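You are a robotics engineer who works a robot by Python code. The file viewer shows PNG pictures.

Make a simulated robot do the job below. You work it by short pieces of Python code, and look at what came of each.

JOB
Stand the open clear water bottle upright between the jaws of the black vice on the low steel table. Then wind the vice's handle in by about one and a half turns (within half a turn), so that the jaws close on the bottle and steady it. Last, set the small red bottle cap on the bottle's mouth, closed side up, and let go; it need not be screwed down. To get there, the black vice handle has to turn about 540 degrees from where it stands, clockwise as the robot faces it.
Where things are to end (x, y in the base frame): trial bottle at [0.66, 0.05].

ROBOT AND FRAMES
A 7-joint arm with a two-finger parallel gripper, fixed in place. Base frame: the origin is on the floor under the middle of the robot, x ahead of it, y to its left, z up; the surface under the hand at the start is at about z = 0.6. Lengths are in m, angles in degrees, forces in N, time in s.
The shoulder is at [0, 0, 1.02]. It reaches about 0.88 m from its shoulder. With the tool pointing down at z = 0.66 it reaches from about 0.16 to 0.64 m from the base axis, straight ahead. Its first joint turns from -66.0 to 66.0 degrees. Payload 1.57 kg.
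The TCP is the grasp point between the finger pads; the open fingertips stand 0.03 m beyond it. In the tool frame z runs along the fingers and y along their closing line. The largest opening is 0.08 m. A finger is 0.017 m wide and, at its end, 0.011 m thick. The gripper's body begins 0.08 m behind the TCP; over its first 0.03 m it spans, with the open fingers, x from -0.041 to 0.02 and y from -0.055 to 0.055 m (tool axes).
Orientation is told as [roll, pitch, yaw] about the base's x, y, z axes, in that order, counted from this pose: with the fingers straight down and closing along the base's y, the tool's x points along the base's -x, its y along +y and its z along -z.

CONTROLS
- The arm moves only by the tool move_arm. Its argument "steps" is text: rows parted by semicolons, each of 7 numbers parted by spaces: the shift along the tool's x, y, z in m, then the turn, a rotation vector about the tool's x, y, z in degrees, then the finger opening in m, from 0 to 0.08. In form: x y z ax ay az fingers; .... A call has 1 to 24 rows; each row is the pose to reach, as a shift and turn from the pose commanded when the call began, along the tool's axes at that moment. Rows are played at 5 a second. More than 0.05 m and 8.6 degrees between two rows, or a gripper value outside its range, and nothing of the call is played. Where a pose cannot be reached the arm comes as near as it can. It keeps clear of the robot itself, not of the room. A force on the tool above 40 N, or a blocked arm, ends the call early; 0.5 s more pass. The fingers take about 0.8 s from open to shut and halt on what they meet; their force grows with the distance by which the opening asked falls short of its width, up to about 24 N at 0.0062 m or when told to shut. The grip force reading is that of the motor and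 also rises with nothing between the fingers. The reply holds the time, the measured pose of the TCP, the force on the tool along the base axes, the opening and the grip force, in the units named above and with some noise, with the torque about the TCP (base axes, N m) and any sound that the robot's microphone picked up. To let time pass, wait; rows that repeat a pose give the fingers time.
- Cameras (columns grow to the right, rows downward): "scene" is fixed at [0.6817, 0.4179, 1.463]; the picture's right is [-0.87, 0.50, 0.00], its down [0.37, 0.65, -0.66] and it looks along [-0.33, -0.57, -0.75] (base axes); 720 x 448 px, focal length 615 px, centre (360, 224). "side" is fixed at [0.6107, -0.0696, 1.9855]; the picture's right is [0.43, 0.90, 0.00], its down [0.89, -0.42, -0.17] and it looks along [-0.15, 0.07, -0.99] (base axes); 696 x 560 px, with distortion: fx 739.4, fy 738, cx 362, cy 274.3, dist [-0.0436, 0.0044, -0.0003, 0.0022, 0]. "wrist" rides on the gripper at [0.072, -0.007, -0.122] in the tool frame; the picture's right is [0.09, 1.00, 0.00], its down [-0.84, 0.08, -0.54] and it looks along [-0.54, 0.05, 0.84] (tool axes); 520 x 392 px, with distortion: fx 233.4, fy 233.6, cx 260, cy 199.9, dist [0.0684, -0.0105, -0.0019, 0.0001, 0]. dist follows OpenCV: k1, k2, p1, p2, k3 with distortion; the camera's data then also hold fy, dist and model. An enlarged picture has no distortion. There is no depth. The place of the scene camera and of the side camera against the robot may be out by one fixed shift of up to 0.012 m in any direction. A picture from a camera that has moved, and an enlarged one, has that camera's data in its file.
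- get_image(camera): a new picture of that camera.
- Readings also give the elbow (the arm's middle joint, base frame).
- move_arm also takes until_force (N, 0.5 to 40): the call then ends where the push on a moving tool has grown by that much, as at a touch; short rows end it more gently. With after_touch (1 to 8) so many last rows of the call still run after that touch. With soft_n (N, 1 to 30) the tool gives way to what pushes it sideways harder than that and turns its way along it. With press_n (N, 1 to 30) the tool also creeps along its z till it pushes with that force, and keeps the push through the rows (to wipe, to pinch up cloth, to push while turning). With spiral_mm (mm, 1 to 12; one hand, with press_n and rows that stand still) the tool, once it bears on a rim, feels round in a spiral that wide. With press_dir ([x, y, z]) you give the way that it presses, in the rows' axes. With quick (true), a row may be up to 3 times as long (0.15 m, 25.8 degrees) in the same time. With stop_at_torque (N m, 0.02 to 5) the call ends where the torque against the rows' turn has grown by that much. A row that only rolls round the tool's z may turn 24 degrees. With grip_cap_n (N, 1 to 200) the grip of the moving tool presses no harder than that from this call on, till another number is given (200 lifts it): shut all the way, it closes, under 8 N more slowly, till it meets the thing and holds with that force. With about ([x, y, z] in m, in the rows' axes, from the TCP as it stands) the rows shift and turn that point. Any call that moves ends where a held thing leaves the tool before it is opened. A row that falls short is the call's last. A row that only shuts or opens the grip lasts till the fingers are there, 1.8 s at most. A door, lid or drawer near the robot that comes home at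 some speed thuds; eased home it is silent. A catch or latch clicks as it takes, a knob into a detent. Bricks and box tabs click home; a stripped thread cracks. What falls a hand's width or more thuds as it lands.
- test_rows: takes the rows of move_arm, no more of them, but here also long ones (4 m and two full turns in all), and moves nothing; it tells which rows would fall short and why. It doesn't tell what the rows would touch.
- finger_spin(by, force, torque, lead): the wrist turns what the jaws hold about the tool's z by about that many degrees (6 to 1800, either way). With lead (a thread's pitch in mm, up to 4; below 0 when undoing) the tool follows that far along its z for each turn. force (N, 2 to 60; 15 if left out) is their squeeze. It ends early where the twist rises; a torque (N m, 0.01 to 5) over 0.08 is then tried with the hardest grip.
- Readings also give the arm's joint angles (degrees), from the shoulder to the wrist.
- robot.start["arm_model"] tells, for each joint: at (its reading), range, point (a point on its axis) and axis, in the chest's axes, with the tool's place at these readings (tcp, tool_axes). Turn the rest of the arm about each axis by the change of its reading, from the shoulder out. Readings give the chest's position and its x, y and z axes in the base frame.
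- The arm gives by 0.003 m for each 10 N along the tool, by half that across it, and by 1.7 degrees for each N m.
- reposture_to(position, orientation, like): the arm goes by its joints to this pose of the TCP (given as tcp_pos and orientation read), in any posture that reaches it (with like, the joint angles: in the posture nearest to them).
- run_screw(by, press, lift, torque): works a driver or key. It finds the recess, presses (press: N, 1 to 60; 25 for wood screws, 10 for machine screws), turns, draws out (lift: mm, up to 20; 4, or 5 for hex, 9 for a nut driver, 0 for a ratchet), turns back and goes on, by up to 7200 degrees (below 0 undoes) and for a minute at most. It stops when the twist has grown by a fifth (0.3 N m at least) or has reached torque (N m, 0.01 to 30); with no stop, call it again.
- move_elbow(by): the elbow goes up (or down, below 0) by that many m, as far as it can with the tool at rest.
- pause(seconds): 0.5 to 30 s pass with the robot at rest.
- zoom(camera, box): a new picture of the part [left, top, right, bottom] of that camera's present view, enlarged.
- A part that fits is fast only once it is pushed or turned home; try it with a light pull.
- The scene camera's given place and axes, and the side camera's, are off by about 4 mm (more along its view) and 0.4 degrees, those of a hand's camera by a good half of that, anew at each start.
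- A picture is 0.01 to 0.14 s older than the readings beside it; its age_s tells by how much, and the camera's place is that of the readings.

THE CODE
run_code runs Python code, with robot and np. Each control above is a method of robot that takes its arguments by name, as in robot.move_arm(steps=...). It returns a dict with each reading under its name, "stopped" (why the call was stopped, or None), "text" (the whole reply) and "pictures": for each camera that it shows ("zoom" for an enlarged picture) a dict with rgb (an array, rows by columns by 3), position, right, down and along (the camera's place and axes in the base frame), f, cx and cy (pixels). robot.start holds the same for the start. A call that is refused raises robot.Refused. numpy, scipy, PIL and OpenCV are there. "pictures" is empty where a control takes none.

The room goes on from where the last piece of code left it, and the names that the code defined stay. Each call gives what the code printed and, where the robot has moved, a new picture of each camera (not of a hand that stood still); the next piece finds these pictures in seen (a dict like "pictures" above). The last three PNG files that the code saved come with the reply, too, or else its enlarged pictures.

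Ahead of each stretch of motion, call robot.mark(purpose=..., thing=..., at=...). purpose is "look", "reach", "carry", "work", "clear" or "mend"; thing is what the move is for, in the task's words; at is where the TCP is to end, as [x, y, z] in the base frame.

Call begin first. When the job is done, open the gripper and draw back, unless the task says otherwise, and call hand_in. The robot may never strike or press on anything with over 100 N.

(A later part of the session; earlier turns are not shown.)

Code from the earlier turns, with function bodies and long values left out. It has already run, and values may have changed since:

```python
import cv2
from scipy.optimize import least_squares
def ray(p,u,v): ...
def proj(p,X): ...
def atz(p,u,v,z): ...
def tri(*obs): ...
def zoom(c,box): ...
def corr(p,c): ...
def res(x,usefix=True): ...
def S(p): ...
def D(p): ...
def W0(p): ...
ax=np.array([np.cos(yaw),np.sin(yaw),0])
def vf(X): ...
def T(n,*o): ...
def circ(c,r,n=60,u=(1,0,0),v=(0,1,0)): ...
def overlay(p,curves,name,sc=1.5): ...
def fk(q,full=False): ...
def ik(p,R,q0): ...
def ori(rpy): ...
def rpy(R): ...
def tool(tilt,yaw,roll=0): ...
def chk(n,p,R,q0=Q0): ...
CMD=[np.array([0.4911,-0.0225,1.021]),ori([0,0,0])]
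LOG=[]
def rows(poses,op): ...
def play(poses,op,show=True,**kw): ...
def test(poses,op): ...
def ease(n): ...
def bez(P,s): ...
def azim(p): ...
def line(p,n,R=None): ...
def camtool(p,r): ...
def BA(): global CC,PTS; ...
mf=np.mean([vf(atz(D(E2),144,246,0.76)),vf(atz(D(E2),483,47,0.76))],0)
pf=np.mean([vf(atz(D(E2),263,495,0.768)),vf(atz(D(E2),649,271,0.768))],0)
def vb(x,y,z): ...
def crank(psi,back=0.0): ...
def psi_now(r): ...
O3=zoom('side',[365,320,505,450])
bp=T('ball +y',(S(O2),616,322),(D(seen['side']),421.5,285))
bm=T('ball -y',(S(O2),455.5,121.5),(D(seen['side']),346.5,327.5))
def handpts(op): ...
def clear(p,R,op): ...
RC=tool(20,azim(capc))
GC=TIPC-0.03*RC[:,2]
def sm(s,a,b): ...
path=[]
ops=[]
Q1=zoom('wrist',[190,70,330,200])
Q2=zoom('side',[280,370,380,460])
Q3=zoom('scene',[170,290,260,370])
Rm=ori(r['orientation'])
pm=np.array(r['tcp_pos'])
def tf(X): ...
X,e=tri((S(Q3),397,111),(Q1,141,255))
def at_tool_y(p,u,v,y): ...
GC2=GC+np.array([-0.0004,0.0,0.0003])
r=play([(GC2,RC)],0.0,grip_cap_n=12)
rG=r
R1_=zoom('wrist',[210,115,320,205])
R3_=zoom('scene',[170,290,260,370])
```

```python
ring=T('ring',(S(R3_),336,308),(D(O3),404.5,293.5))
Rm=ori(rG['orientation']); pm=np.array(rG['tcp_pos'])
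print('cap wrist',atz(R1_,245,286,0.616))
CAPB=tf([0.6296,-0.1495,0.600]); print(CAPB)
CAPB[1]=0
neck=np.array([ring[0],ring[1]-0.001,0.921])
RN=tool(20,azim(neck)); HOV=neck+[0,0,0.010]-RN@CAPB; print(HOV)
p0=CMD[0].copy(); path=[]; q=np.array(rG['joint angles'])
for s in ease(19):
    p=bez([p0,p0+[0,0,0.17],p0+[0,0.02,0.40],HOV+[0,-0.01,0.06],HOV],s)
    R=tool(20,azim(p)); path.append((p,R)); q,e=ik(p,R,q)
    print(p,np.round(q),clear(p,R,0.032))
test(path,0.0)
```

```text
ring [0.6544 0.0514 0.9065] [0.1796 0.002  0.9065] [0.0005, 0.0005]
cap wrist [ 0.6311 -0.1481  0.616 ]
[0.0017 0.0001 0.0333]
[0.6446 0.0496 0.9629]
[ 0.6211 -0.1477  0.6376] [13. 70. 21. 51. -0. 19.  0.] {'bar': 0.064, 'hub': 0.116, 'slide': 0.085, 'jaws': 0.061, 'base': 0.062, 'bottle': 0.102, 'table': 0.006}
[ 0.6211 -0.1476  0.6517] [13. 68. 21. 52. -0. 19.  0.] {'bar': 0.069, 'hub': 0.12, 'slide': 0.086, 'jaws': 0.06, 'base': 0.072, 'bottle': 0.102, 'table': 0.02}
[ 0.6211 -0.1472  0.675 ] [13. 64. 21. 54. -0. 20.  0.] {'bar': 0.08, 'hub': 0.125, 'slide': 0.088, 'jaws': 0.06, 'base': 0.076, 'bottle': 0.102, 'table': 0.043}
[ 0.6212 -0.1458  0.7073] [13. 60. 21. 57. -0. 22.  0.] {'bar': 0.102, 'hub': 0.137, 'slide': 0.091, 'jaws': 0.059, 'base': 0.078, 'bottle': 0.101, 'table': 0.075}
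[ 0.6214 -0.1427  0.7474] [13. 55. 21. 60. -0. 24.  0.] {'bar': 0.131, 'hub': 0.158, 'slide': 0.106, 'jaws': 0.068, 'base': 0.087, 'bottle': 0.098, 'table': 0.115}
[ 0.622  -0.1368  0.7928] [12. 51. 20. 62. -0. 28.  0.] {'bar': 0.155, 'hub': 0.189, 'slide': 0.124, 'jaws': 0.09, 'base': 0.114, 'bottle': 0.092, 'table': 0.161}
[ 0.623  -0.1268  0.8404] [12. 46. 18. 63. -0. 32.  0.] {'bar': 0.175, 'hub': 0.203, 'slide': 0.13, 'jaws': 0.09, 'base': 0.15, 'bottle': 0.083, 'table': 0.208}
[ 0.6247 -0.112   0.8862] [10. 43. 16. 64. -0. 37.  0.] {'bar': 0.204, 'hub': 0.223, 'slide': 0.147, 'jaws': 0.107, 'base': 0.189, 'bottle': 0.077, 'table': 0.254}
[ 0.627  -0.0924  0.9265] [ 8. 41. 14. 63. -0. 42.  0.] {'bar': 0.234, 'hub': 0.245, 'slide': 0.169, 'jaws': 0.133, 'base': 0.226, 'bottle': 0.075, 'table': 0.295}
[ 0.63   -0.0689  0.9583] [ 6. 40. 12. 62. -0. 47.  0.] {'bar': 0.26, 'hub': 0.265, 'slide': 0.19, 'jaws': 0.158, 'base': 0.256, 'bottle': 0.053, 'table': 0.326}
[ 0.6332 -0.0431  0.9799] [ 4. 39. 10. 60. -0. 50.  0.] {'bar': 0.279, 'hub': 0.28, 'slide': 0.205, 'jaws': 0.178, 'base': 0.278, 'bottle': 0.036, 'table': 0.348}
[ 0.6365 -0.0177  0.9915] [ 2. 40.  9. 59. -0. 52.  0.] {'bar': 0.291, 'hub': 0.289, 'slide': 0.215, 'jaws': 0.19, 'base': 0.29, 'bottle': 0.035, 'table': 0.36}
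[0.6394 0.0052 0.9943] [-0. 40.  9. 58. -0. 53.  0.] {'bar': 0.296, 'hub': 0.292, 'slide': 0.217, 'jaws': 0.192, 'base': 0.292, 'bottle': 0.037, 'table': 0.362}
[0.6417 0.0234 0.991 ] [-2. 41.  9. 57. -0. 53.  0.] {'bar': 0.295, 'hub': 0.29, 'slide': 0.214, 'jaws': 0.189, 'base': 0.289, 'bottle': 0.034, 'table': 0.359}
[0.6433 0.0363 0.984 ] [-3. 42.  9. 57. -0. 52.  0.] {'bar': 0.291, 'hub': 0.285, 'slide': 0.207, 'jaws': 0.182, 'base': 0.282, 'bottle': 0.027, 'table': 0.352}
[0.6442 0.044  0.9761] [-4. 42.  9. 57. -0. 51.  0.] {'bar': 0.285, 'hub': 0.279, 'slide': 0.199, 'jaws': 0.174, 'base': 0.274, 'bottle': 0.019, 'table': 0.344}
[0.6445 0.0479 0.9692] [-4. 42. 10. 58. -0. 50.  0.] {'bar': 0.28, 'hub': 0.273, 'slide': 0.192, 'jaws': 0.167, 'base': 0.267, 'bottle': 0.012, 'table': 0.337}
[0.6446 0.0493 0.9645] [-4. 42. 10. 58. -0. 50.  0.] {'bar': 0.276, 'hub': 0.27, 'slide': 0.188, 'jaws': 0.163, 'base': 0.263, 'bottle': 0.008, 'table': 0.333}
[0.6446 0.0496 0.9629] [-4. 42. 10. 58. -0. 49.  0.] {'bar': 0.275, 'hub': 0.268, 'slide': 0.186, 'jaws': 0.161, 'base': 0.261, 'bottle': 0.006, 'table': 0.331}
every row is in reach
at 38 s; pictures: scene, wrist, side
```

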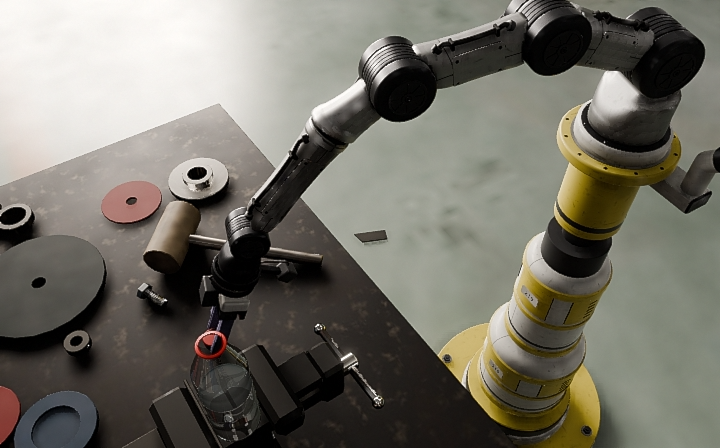

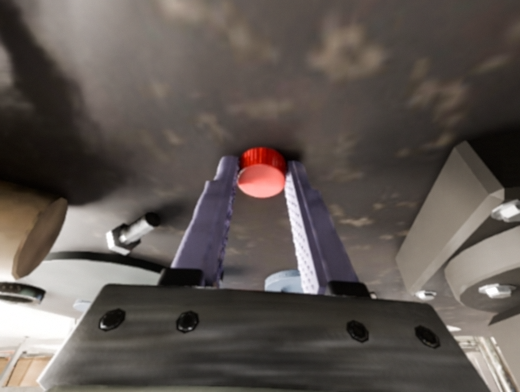

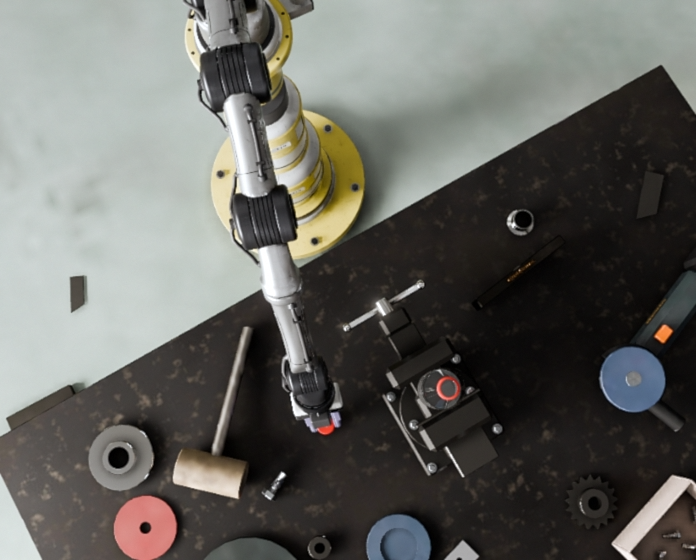

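```python
robot.mark(purpose='carry',thing='small red bottle cap',at=[float(x) for x in HOV-[0,0,0.022]])
r=play(path,0.0); rH=r
S1=zoom('wrist',[215,110,315,205])
S2=zoom('scene',[170,295,250,370])
S3=zoom('side',[415,355,485,420])
```

```text
clock: 42.4 | tcp_pos: [0.6455, 0.0498, 0.962] | orientation: [0.0, -19.9, 4.3] | contact_force: [0.8, 0.0, 0.3] | moment: [-0.01, -0.02, 0.01] | opening: 0.0316 | grasp_force: 10.6 | joint angles: [-4.5, 42.4, 10.9, 57.0, 0.0, 49.8, 0.2] | elbow: [0.2905, 0.0254, 1.243] | joints allow a turn about the tool's z of: [170.0, -170.0] |  || STOP: None | cmd [0.6446 0.0496 0.9629] [  0.     -20.       4.4018] []
at 42 s; pictures: scene, wrist, side, 088_zoom.png, 089_zoom.png, 090_zoom.png
```

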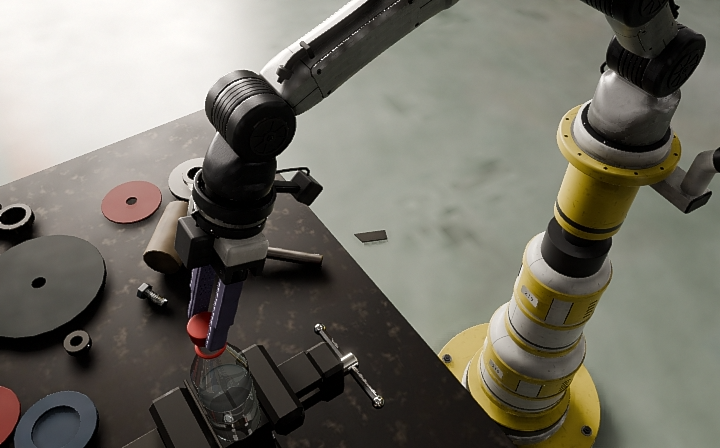

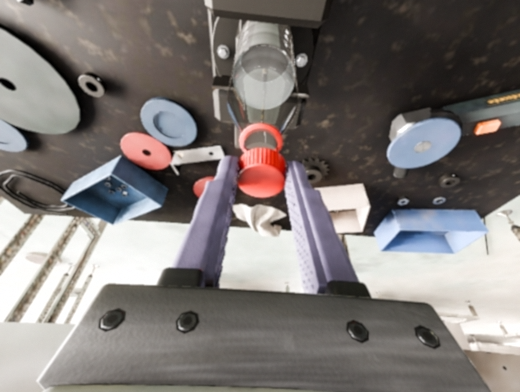

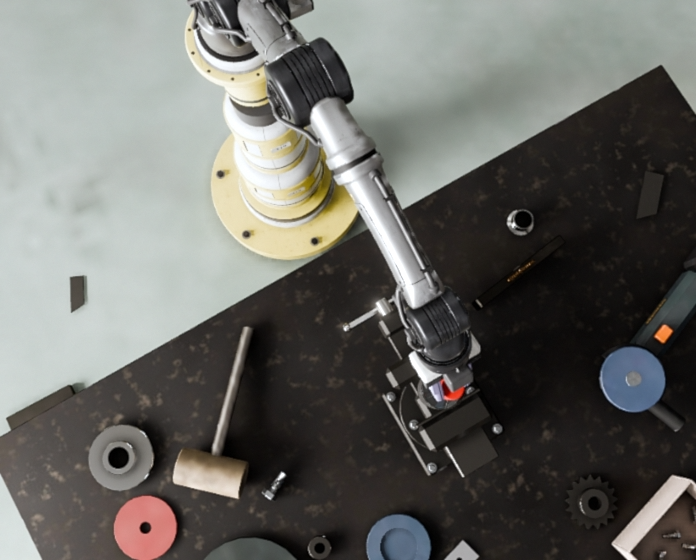

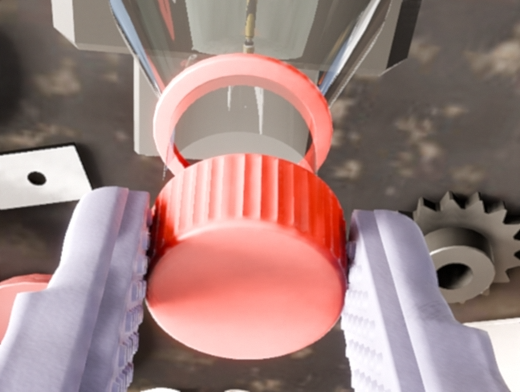

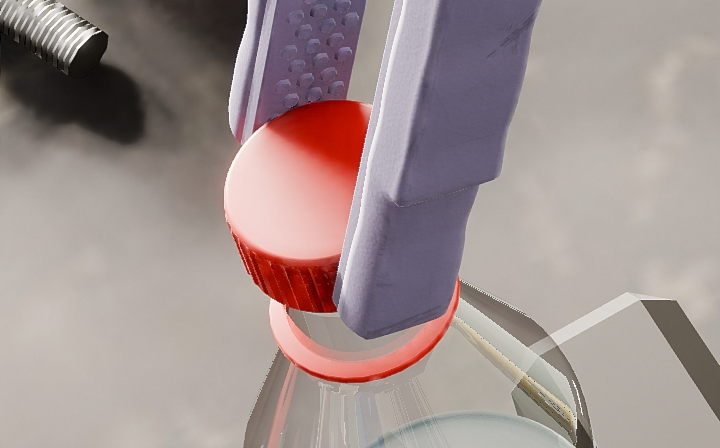

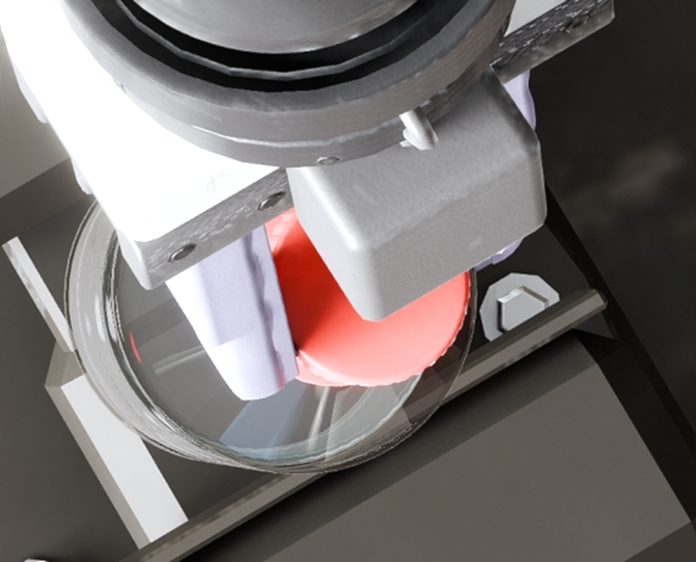

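```python
def redmask(p):
    a=p['rgb'].astype(float); return ((a[...,0]-0.5*(a[...,1]+a[...,2]))>28).astype(np.uint8)
def edges(p,keep):
    m=cv2.morphologyEx(redmask(p),cv2.MORPH_CLOSE,np.ones((3,3),np.uint8))
    cs,_=cv2.findContours(m,cv2.RETR_EXTERNAL,cv2.CHAIN_APPROX_NONE); c=np.vstack([x[:,0] for x in cs if len(x)>150]).astype(float)+0.5
    return np.array([x for x in c if keep(*x)])[::3]
def sil(p,c,r,h,ch=0.0008):
    P=np.vstack([circ(c,r-ch,90),circ(c-[0,0,ch],r,90),circ(c-[0,0,h-ch*0.6],r,90),circ(c-[0,0,h],r-ch*0.6,90)])
    return cv2.convexHull(proj(p,P).astype(np.float32))
def sd(hull,pts):
    H=hull[:,0].astype(float); E=np.roll(H,-1,0)-H; L=np.linalg.norm(E,axis=1); k=L>0.3; N=np.c_[E[k,1],-E[k,0]]/L[k,None]; H=H[k]
    if np.mean(np.sum(N*(H-H.mean(0)),1))<0: N=-N
    return (pts@N.T-np.sum(N*H,1)).max(1)
Ecap=[(S1,edges(S1,lambda u,v:v>305 and 150<u<340)),(S(S2),edges(S2,lambda u,v:(u<265 and 150<v<295) or (v<135 and 270<u<365))),(D(S3),edges(S3,lambda u,v:(v>350 and u>310) or (u>455 and v>290)))]
Ering=[(S1,edges(S1,lambda u,v:v<150 and np.hypot((u-243)/90,(v-122)/70)>0.92 and 140<u<345)),(S(S2),edges(S2,lambda u,v:v>318 and np.hypot((u-365)/95,(v-300)/83)>0.93)),(D(O3),edges(O3,lambda u,v:np.hypot(u-404,v-293)<56))]
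def fitc(E,c0,r0,h,free_r=True):
    def f(x):
        return np.concatenate([sd(sil(p,x[:3],x[3] if free_r else r0,h),e) for p,e in E])
    s=least_squares(f,np.r_[c0,r0],loss='soft_l1',x_scale=0.001,diff_step=2e-4); return s.x,np.abs(s.fun).mean()
for idx in([0,1,2],[1,2],[0,1],[0,2]):
    a,ea=fitc([Ecap[i] for i in idx],neck+[0,0,0.026],0.0166,0.016); b,eb=fitc([Ering[i] for i in idx],ring,0.0165,0.002)
    print(idx,a,round(ea,2),b,round(eb,2),'cap-ring',a-b)
```

```text
[0, 1, 2] [0.6545 0.0535 0.9486 0.0164] 4.04 [0.6551 0.0521 0.9038 0.0163] 10.16 cap-ring [-0.0005  0.0014  0.0448  0.0001]
[1, 2] [0.6526 0.0523 0.9421 0.0194] 3.74 [0.6562 0.0531 0.9056 0.0149] 10.79 cap-ring [-0.0035 -0.0007  0.0365  0.0044]
[0, 1] [0.6544 0.0535 0.949  0.0162] 2.37 [0.6542 0.0517 0.907  0.0175] 12.34 cap-ring [ 0.0002  0.0018  0.042  -0.0013]
[0, 2] [0.6539 0.0519 0.948  0.0182] 1.49 [0.655  0.0523 0.9036 0.0163] 5.89 cap-ring [-0.0012 -0.0004  0.0444  0.0019]
at 42 s; pictures: none, as the robot has not moved
```

```python
A=lambda *p: np.array(p,float)
Ecap=[(S1,A((245,359),(200,352),(290,351),(165,330),(325,329),(250,153),(200,161),(300,165))),
      (S(S2),A((224,203),(232,165),(270,121),(335,100),(300,106),(240,258),(272,299),(320,313))),
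      (D(S3),A((355,386),(310,382),(410,376),(450,344),(471,290)))]
Ering=[(S1,A((245,53),(153,118),(333,128),(180,73),(308,77))),
       (S(S2),A((355,382),(269,313),(290,359),(420,360),(460,295))),
       (S(R3_),A((247,315),(426,300),(340,230),(330,387))),
       (D(O3),A((355.5,293),(453.5,294),(404,245),(404,343)))]
for idx in([0,1,2],[1,2],[0,1],[0,2]):
    a,ea=fitc([Ecap[i] for i in idx],neck+[0,0,0.026],0.0166,0.016); b,eb=fitc([Ering[j] for i in idx for j in ([0],[1,2],[3])[i]],ring,0.0165,0.002)
    print(idx,a,round(ea,2),b,round(eb,2),'cap-ring',a-b)
    if len(idx)==3: ca,rb=a,b
cv=[circ(ca[:3],ca[3]-0.0008),circ(ca[:3]-[0,0,0.016],ca[3]-0.0004),circ(rb[:3]-[0,0,0.001],rb[3]),circ(rb[:3]+[0,0,0.016],0.0133)]
overlay(S1,cv,'o1.png',2);overlay(S(S2),cv,'o2.png');overlay(D(S3),cv,'o3.png')
```

```text
[0, 1, 2] [0.6541 0.0531 0.947  0.0169] 2.73 [0.6536 0.0515 0.9079 0.0166] 1.62 cap-ring [0.0005 0.0017 0.0392 0.0003]
[1, 2] [0.6546 0.0531 0.948  0.0164] 3.7 [0.6537 0.0517 0.9083 0.0165] 0.93 cap-ring [ 0.0009  0.0015  0.0397 -0.0002]
[0, 1] [0.6537 0.0531 0.9474 0.0167] 1.06 [0.6535 0.0515 0.9079 0.0166] 1.34 cap-ring [0.0002 0.0017 0.0395 0.0001]
[0, 2] [0.6548 0.0526 0.9464 0.0172] 1.67 [0.6549 0.0521 0.9056 0.017 ] 0.84 cap-ring [-0.0001  0.0005  0.0409  0.0002]
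at 42 s; pictures: o1.png, o2.png, o3.png
```

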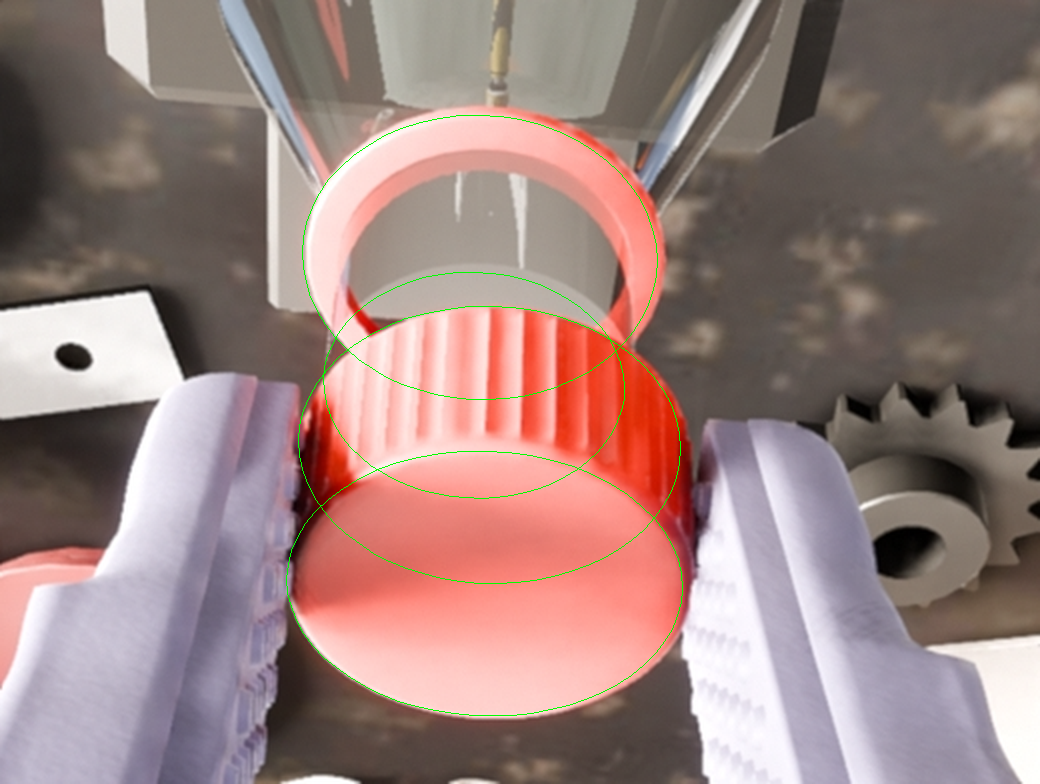

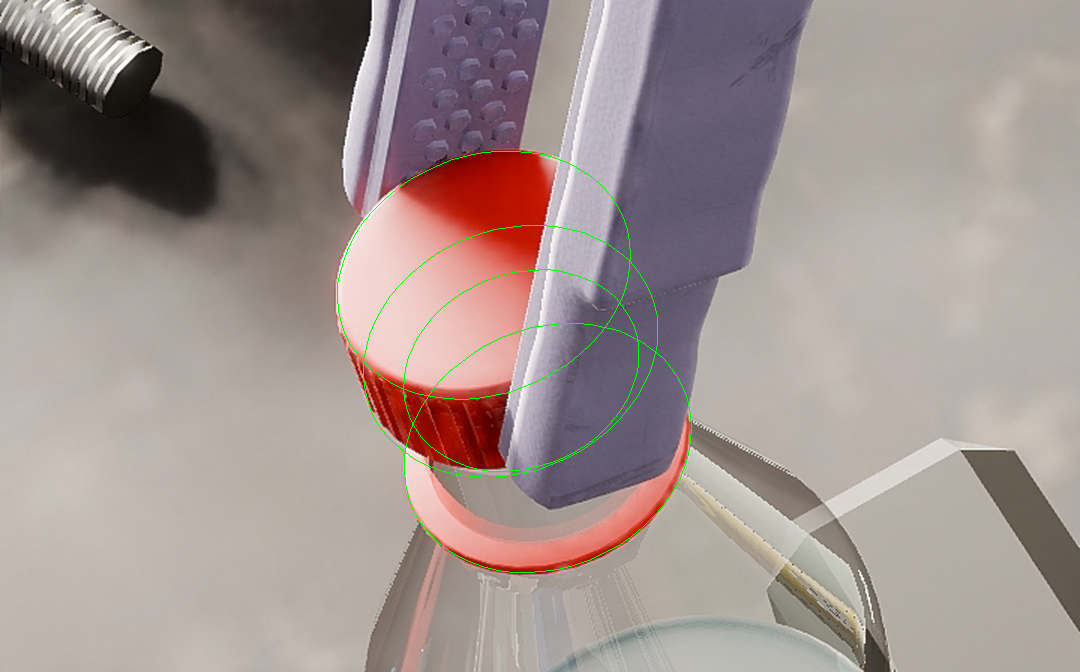

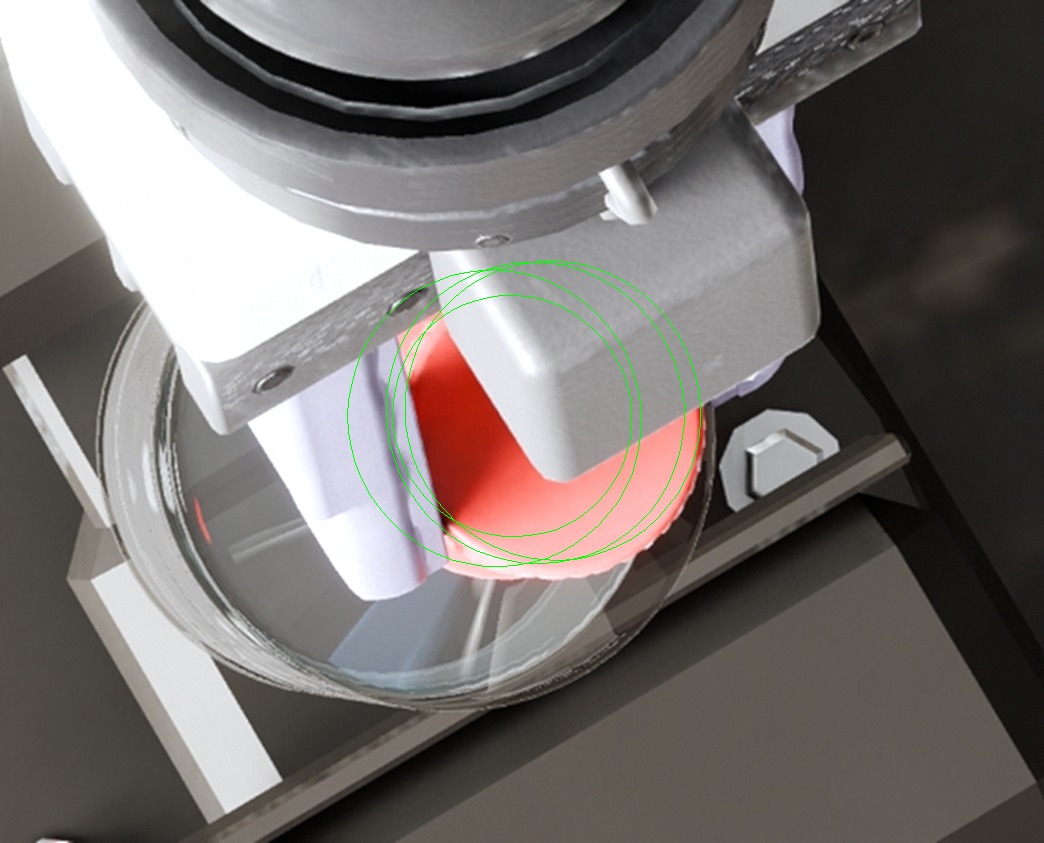

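```python
from scipy.ndimage import map_coordinates, gaussian_filter
def jointfit(Ecap,Ering,ci,ri,show=True):
    def f(x):
        rc=x[:3]; cc=rc+x[3:6]; off=x[8:].reshape(3,2)*1000; r=[]
        for (p,e),i in zip(Ecap,ci): r+=list(sd(sil(p,cc,x[6],0.016),e+off[i]))
        for (p,e),i in zip(Ering,ri): r+=list(sd(sil(p,rc,x[7],0.002),e+off[i]*p['f']/Ecap[ci.index(i)][0]['f']))
        return np.r_[r,(rc-ring)/0.002,off.ravel()/30]
    s=least_squares(f,np.r_[ring,0,0,0.04,0.0166,0.0165,np.zeros(6)],loss='soft_l1',x_scale=0.001)
    if show: print(s.x[:8],np.abs(s.fun).mean()); print(np.round(s.fun,1))
    return s.x
x=jointfit(Ecap,Ering,[0,1,2],[0,1,1,2])
def refine(p,hull,off,keep,w=5):
    H=hull[:,0].astype(float)-off; c=H.mean(0); out=[]; a=p['rgb'].astype(float); red=gaussian_filter(a[...,0]-0.5*(a[...,1]+a[...,2]),0.7)
    for i in range(len(H)):
        if not keep(*H[i]): continue
        t=H[(i+1)%len(H)]-H[i-1]; n=np.array([t[1],-t[0]])/np.linalg.norm(t); n*=np.sign(n@(H[i]-c))
        ss=np.arange(-w,w+.01,0.25); P=H[i]+np.outer(ss,n); v=map_coordinates(red,[P[:,1]-0.5,P[:,0]-0.5],order=3); g=-np.gradient(v)
        k=np.argmax(g)
        if 0<k<len(ss)-1: out.append(P[k])
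    return np.array(out)
off=x[8:].reshape(3,2)*1000; rc=x[:3]; cc=rc+x[3:6]
kc=[lambda u,v:(v>315) or (v<166 and 195<u<300), lambda u,v:u<330 and not(u>300 and 150<v<300) or (v<110 and u<365), lambda u,v:(v>350 and u>305) or (u>455 and v>285)]
kr=[lambda u,v:v<145, lambda u,v:v>312, lambda u,v:not(v<245 and 300<u<395), lambda u,v:True]
Ec2=[(p,refine(p,sil(p,cc,x[6],0.016),off[i],kc[i])) for i,(p,e) in enumerate(Ecap)]
Er2=[(p,refine(p,sil(p,rc,x[7],0.002),off[j]*p['f']/Ecap[j][0]['f'],kr[i])) for i,((p,e),j) in enumerate(zip(Ering,[0,1,1,2]))]
print([len(e) for p,e in Ec2+Er2])
x2=jointfit(Ec2,Er2,[0,1,2],[0,1,1,2])
```

```text
[0.652  0.0514 0.9102 0.0004 0.0013 0.039  0.0165 0.0165] 0.8000841581542822
[ 1.6  2.2  0.5 -0.4 -1.8  0.3 -0.3  0.9 -0.4 -1.1 -0.3 -0.6  0.   1.8 -0.7 -1.3  0.7  8.5 -0.9 -0.4  2.   0.3  0.5  0.6 -0.2  0.  -0.5  0.3 -0.7
  0.3 -0.6  0.1 -0.7  0.1  0.6 -0.1  0.2  0.3 -1.  -1.2  0.   1.9 -0.1  0.1  0.2 -0.4 -0.2 -0.6]
[45, 48, 25, 44, 40, 73, 91]
[0.6523 0.0515 0.909  0.0002 0.0015 0.0394 0.0165 0.0166] 1.0719655216385309
[-0.8 -0.4 -0.1  0.5  1.4  1.5  1.9  2.   2.3  2.4  2.5  2.8  2.9  3.   4.1  4.1 -0.5 -0.3  4.3  4.6  5.3 -0.2  0.  -0.1  0.1 -0.3 -0.4 -0.4 -0.8
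 -0.9  4.4  2.2  1.3  0.7  1.8  0.6  0.9  0.6  0.4  0.8 -0.1  0.2 -0.4 -0.3 -0.2 -1.5 -1.2 -1.4 -1.3 -0.8 -1.  -0.7 -1.2 -0.9 -0.6 -0.6 -0.5 -0.3
  0.  -0.7  1.3  1.5  1.5  1.3  1.3  3.3 -4.  -3.8 -3.3 -3.1 -2.9 -2.7 -2.7 -2.7 -2.3 -2.3  2.4 -2.2 -0.2 -0.  -0.3 -0.4 -0.4 -0.2  0.2 -0.  -0.3
 -0.4 -0.9 -1.  -1.  -1.  -0.6 -1.2 -1.1 -1.2 -1.8 -1.1 -0.7 -0.8  0.1  0.3 -0.3  0.6  1.1  0.7  2.2  3.1  2.5 -0.1  2.5  4.1 -0.1 -1.   5.9  4.4
  7.   2.2 -0.7 -0.5 -1.  -0.8 -0.7 -0.4 -0.6 -0.8 -1.  -1.  -1.2 -1.5 -2.2 -2.5 -2.7  5.   4.6  5.1  2.7  1.9  1.6  1.5  1.1  1.1  1.   0.6  0.3
  0.2  0.2 -0.2 -0.  -0.3 -0.4 -0.5 -1.1 -1.1 -1.2 -1.3 -0.6 -0.9 -1.5 -1.1 -0.9 -0.7 -1.2 -0.7 -0.8 -0.5 -0.3 -0.4 -0.1 -0.2 -0.2  0.3 -0.  -0.
 -0.1 -0.1  0.4  0.1  0.1  0.3  0.  -0.  -0.  -0.3 -0.1  0.1 -0.1  0.1 -0.2 -0.2  0.1 -0.2 -0.2  0.   0.   0.   0.5  0.3  0.3  0.3  0.3  0.3 -0.4
 -0.4 -0.7 -0.4 -0.7 -0.5 -0.3 -0.3 -0.1  0.2  0.1  0.6  0.6  0.3  0.8  0.7  0.7  0.9  0.4  0.6  0.4  0.1  0.6 -0.2  0.  -0.  -0.   0.2  0.2 -0.1
 -0.1 -0.1 -0.2 -0.2  0.1  0.3  0.6  0.6  0.3  0.6  0.3  0.3  0.6  0.6  0.4  1.1  0.9 -2.8 -2.3 -2.8  2.5  3.  -4.7  2.3  2.8  2.8 -4.6  3.6  3.9
  2.7  1.5  1.3  1.6  0.6  0.1  0.1  0.1  0.1 -0.1  0.1 -0.1 -0.4 -0.4 -0.3 -0.3 -0.3 -0.3 -0.1 -0.  -0.3  0.   0.   0.1  0.1  0.1  0.1  0.4  0.2
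  0.3  0.5  0.6  1.1  1.2  1.5  1.7  3.   3.   0.8 -1.6 -1.8 -1.6 -1.5 -1.7 -1.7 -1.7 -1.9 -1.6 -1.8 -1.8 -1.5 -1.8 -1.7 -1.5 -1.7 -1.7 -1.4 -1.4
 -1.7 -1.4 -1.4 -1.2 -1.4 -1.2 -1.5 -1.5  2.7 -1.3  2.2  1.9  1.9  1.4  1.8  1.6  1.   1.   1.2  1.2  1.4  1.4  1.1  1.   1.   0.7  0.9  0.6  0.3
  0.3  0.3  0.2  0.2  0.2  0.1  0.3  0.1  0.   0.  -0.3 -0.  -0.3 -0.3 -0.3 -0.3 -0.3 -0.3 -1.   0.1  1.3 -0.1 -0.   0.2 -0.2 -0.2 -0.5]
at 42 s; pictures: none, as the robot has not moved
```

```python
PX=HOV+np.array([-0.0003,-0.0012,0])
dz=[0.002,0.004,0.006,0.008,0.010,0.012,0.014,0.016,0.018,0.0195,0.021,0.022,0.023,0.024,0.025]
r=play([(PX-[0,0,d],RN) for d in dz],0.0,until_force=2.0)
print('sank',rH['tcp_pos'][2]-r['tcp_pos'][2])
U1=zoom('wrist',[215,110,315,205])
U2=zoom('scene',[170,295,250,370])
U3=zoom('side',[415,355,485,420])
```

```text
clock: 44.9 | tcp_pos: [0.6442, 0.0481, 0.9454] | orientation: [0.0, -19.9, 4.3] | contact_force: [0.8, -0.2, -0.1] | moment: [-0.03, 0.02, -0.01] | opening: 0.0316 | grasp_force: 10.7 | joint angles: [-4.3, 42.7, 12.1, 58.0, 0.0, 47.3, 0.0] | elbow: [0.2913, 0.0224, 1.2412] | joints allow a turn about the tool's z of: [170.0, -170.0] |  || STOP: stopped in row 10: the force on the tool changed by as much as was asked; the commanded pose now lies on the row's line, as far along as the tool got | cmd [0.6442 0.0481 0.9454] [  0.     -20.       4.4018] ["stopped in row 10: the force on the tool changed by as much as was asked; the commanded pose now lies on the row's line, as far along as the tool got"]
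sank 0.016599999999999948
at 45 s; pictures: scene, wrist, side, 093_zoom.png, 094_zoom.png, 095_zoom.png
```

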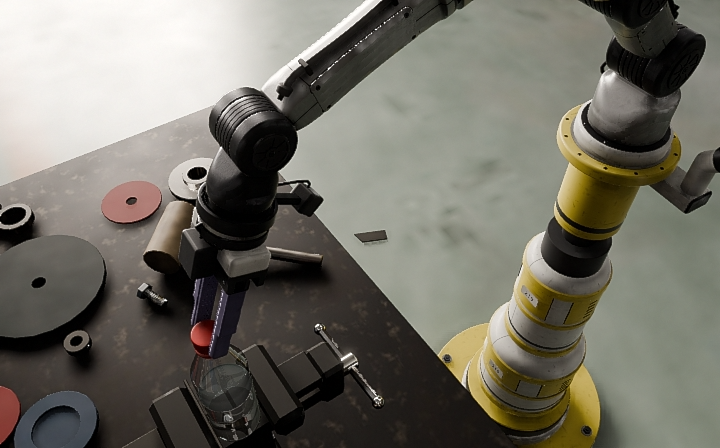

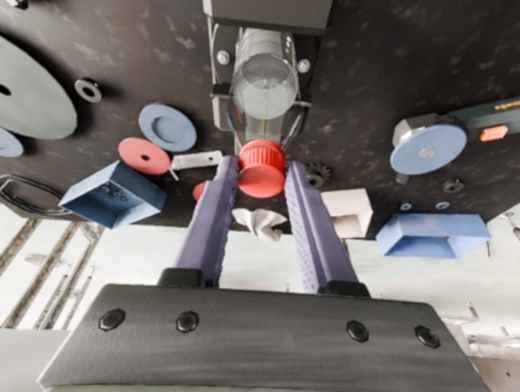

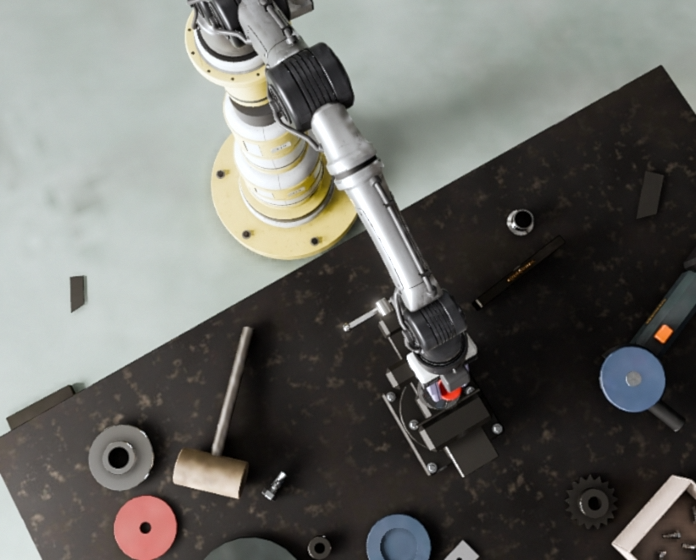

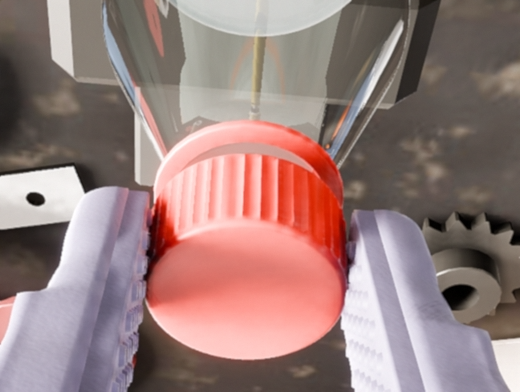

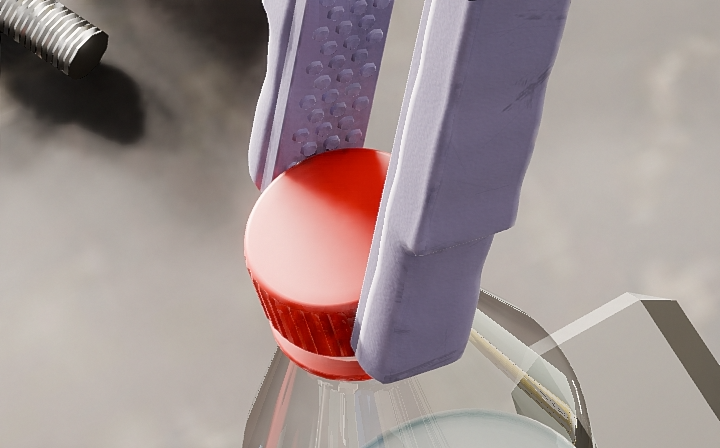

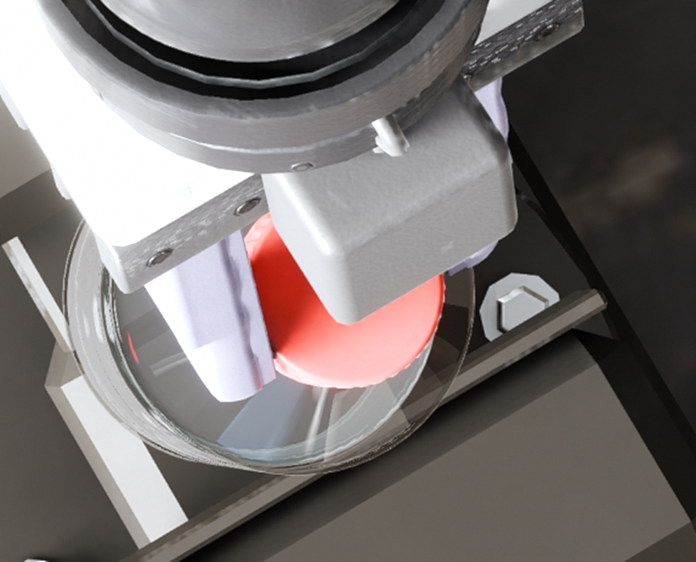

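```python
CMD[0]=np.array([PX[0],PX[1],0.9455])
END=CMD[0]-0.10*RN[:,2]-0.05*ax
robot.mark(purpose='clear',thing='small red bottle cap',at=[float(x) for x in END])
r=play([(CMD[0],RN)],0.06)
V1_=zoom('wrist',[215,110,315,205])
V2_=zoom('scene',[170,295,250,370])
V3_=zoom('side',[415,355,485,420])
```

```text
clock: 45.4 | tcp_pos: [0.6441, 0.0481, 0.9453] | orientation: [0.0, -19.9, 4.3] | contact_force: [0.1, -0.1, 0.2] | mean force: [0.29, -0.01, -0.09] | moment: [0.01, 0.01, 0.01] | opening: 0.0597 | grasp_force: 0.1 | joint angles: [-4.3, 42.7, 12.1, 58.0, 0.0, 47.3, 0.0] | elbow: [0.2913, 0.0224, 1.2412] | joints allow a turn about the tool's z of: [170.0, -170.0] |  || STOP: None | cmd [0.6443 0.0484 0.9455] [  0.     -20.       4.4018] []
at 45 s; pictures: scene, wrist, side, 098_zoom.png, 099_zoom.png, 100_zoom.png
```

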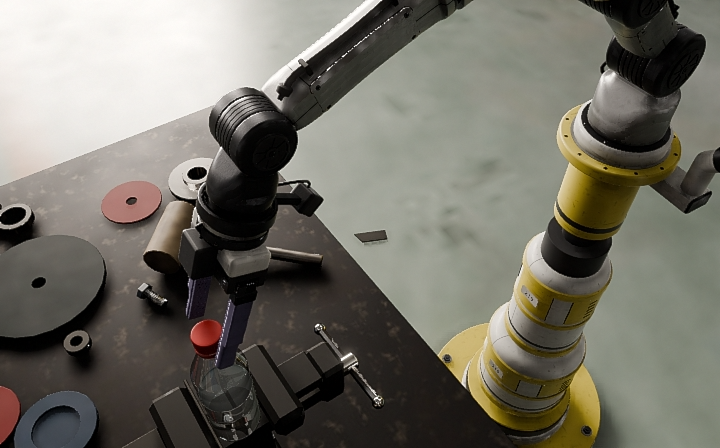

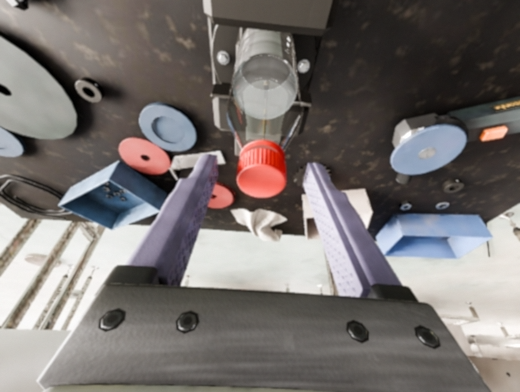

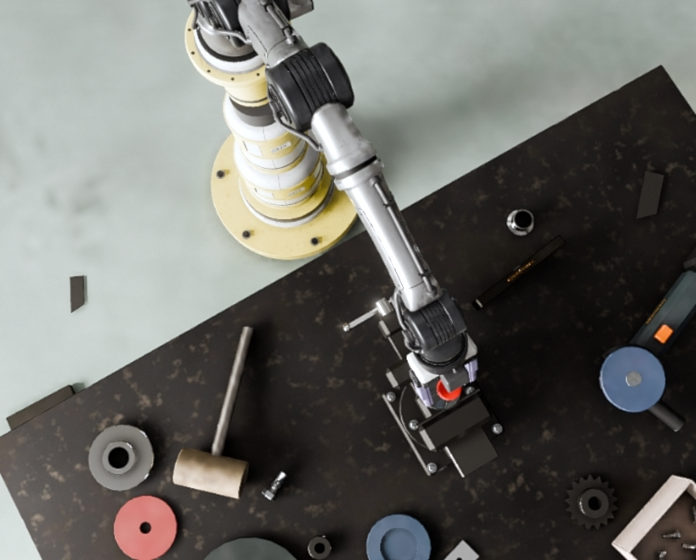

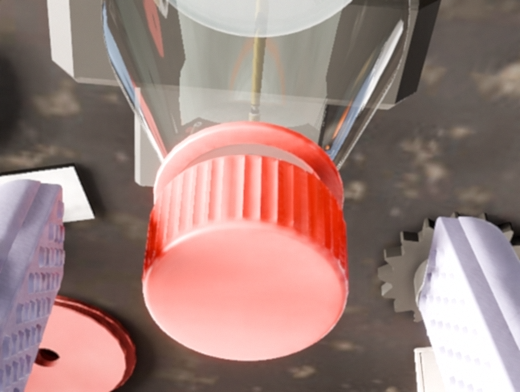

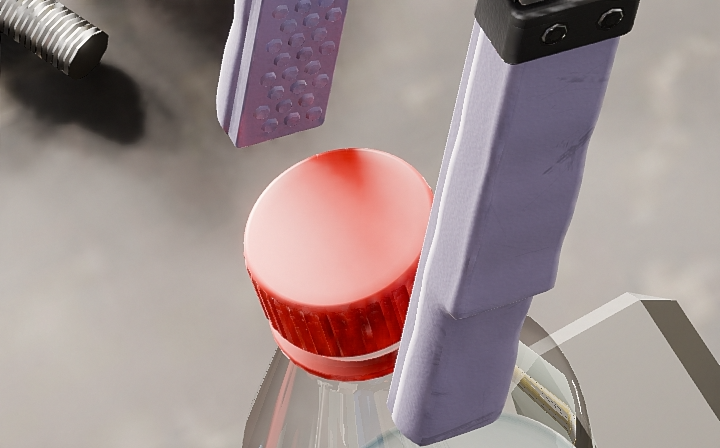

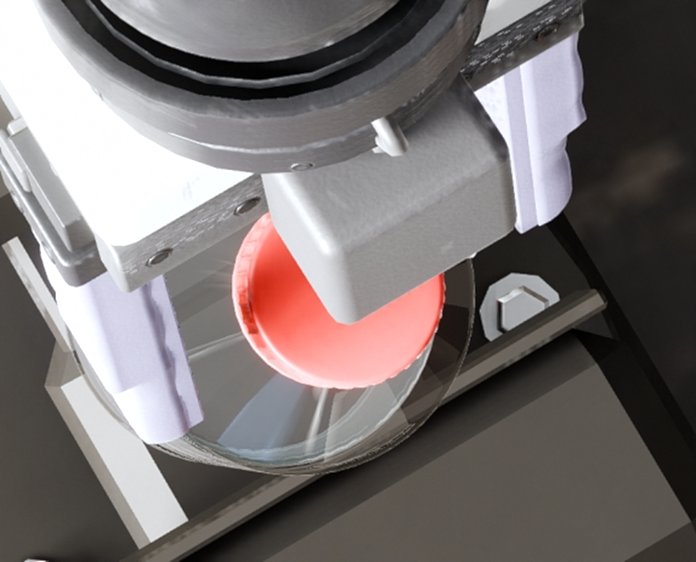

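```python
r=play(line(END,8),0.08)
W1=zoom('scene',[140,290,400,448])
W2=zoom('side',[330,270,510,450])
W3=zoom('wrist',[215,95,305,185])
```

```text
clock: 47.5 | tcp_pos: [0.5612, 0.0422, 1.0381] | orientation: [0.0, -19.9, 4.3] | contact_force: [-0.6, -0.4, 0.3] | moment: [-0.01, 0.0, -0.01] | opening: 0.0796 | grasp_force: 0.0 | joint angles: [-4.2, 23.0, 13.9, 73.5, 0.1, 49.7, -0.1] | elbow: [0.203, 0.0177, 1.3203] | joints allow a turn about the tool's z of: [170.0, -170.0] |  || STOP: None | cmd [0.5604 0.0419 1.0395] [  0.     -20.       4.4018] []
at 47 s; pictures: scene, wrist, side, 103_zoom.png, 104_zoom.png, 105_zoom.png
```

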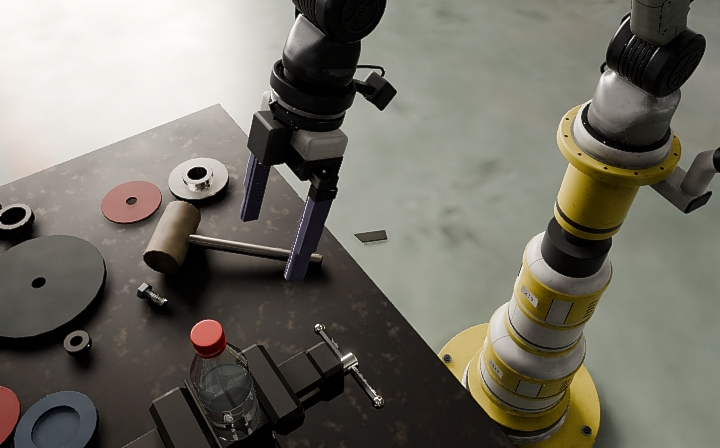

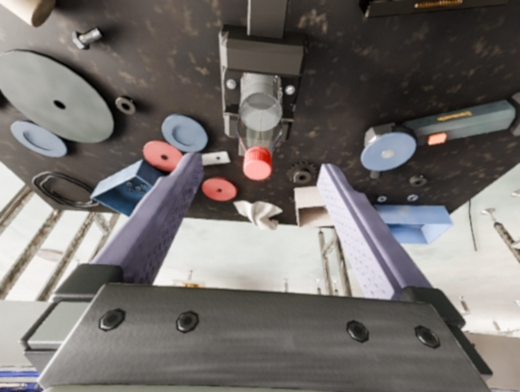

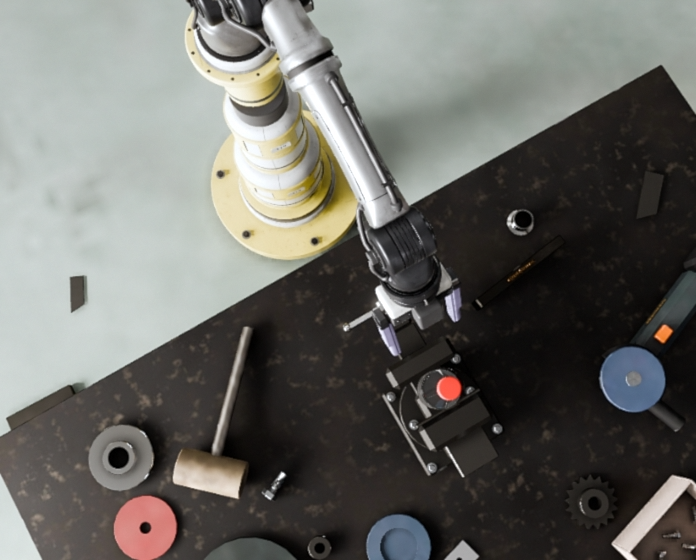

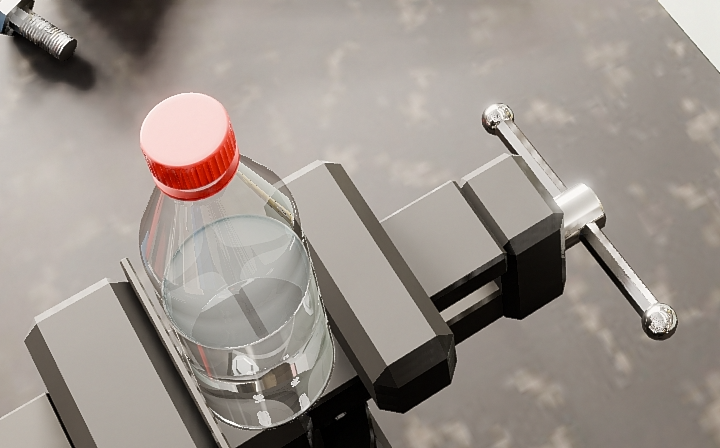

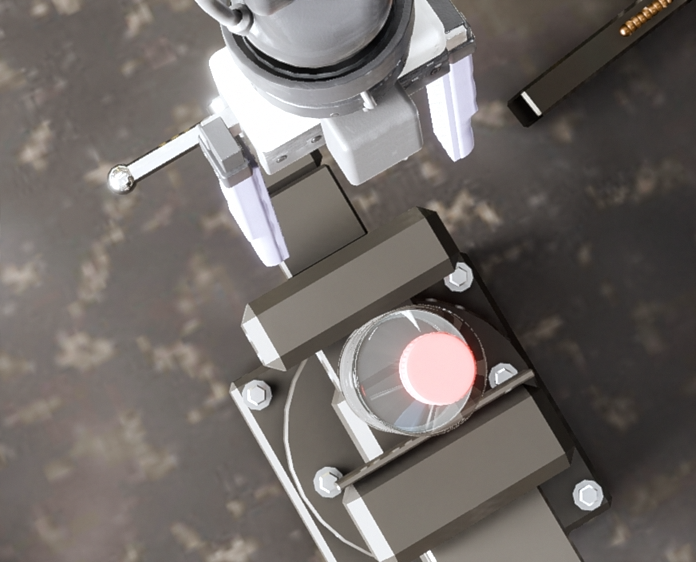

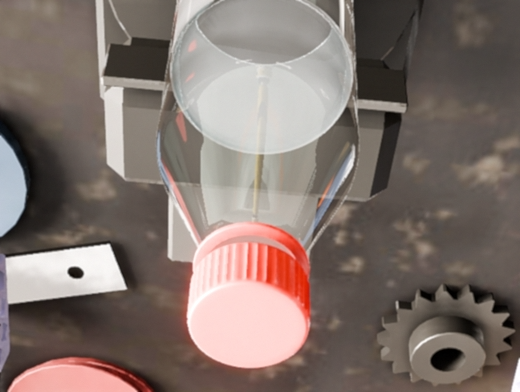

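```python
T('cap top',(S(W1),184,130),(D(W2),442,368),(W3,247,325))
print('ball+ then',proj(S(W1),bp),'now (659,321); ball- then',proj(S(W1),bm),'now (498,118)')
print('jaw face',vf(atz(D(W2),281,370,0.76)),'was',mf,'fixed',pf)
```

```text
cap top [0.6546 0.0512 0.9294] [0.1798 0.0019 0.9294] [0.0007, 0.0008, 0.0003]
ball+ then [[659.2707 321.2629]] now (659,321); ball- then [[498.5588 118.9708]] now (498,118)
jaw face [ 0.1469 -0.0543  0.76  ] was [0.1396 0.0002 0.76  ] fixed [0.2114 0.0005 0.768 ]
at 47 s; pictures: none, as the robot has not moved
```

Request:
hand_in()

```text
Handed in.
```

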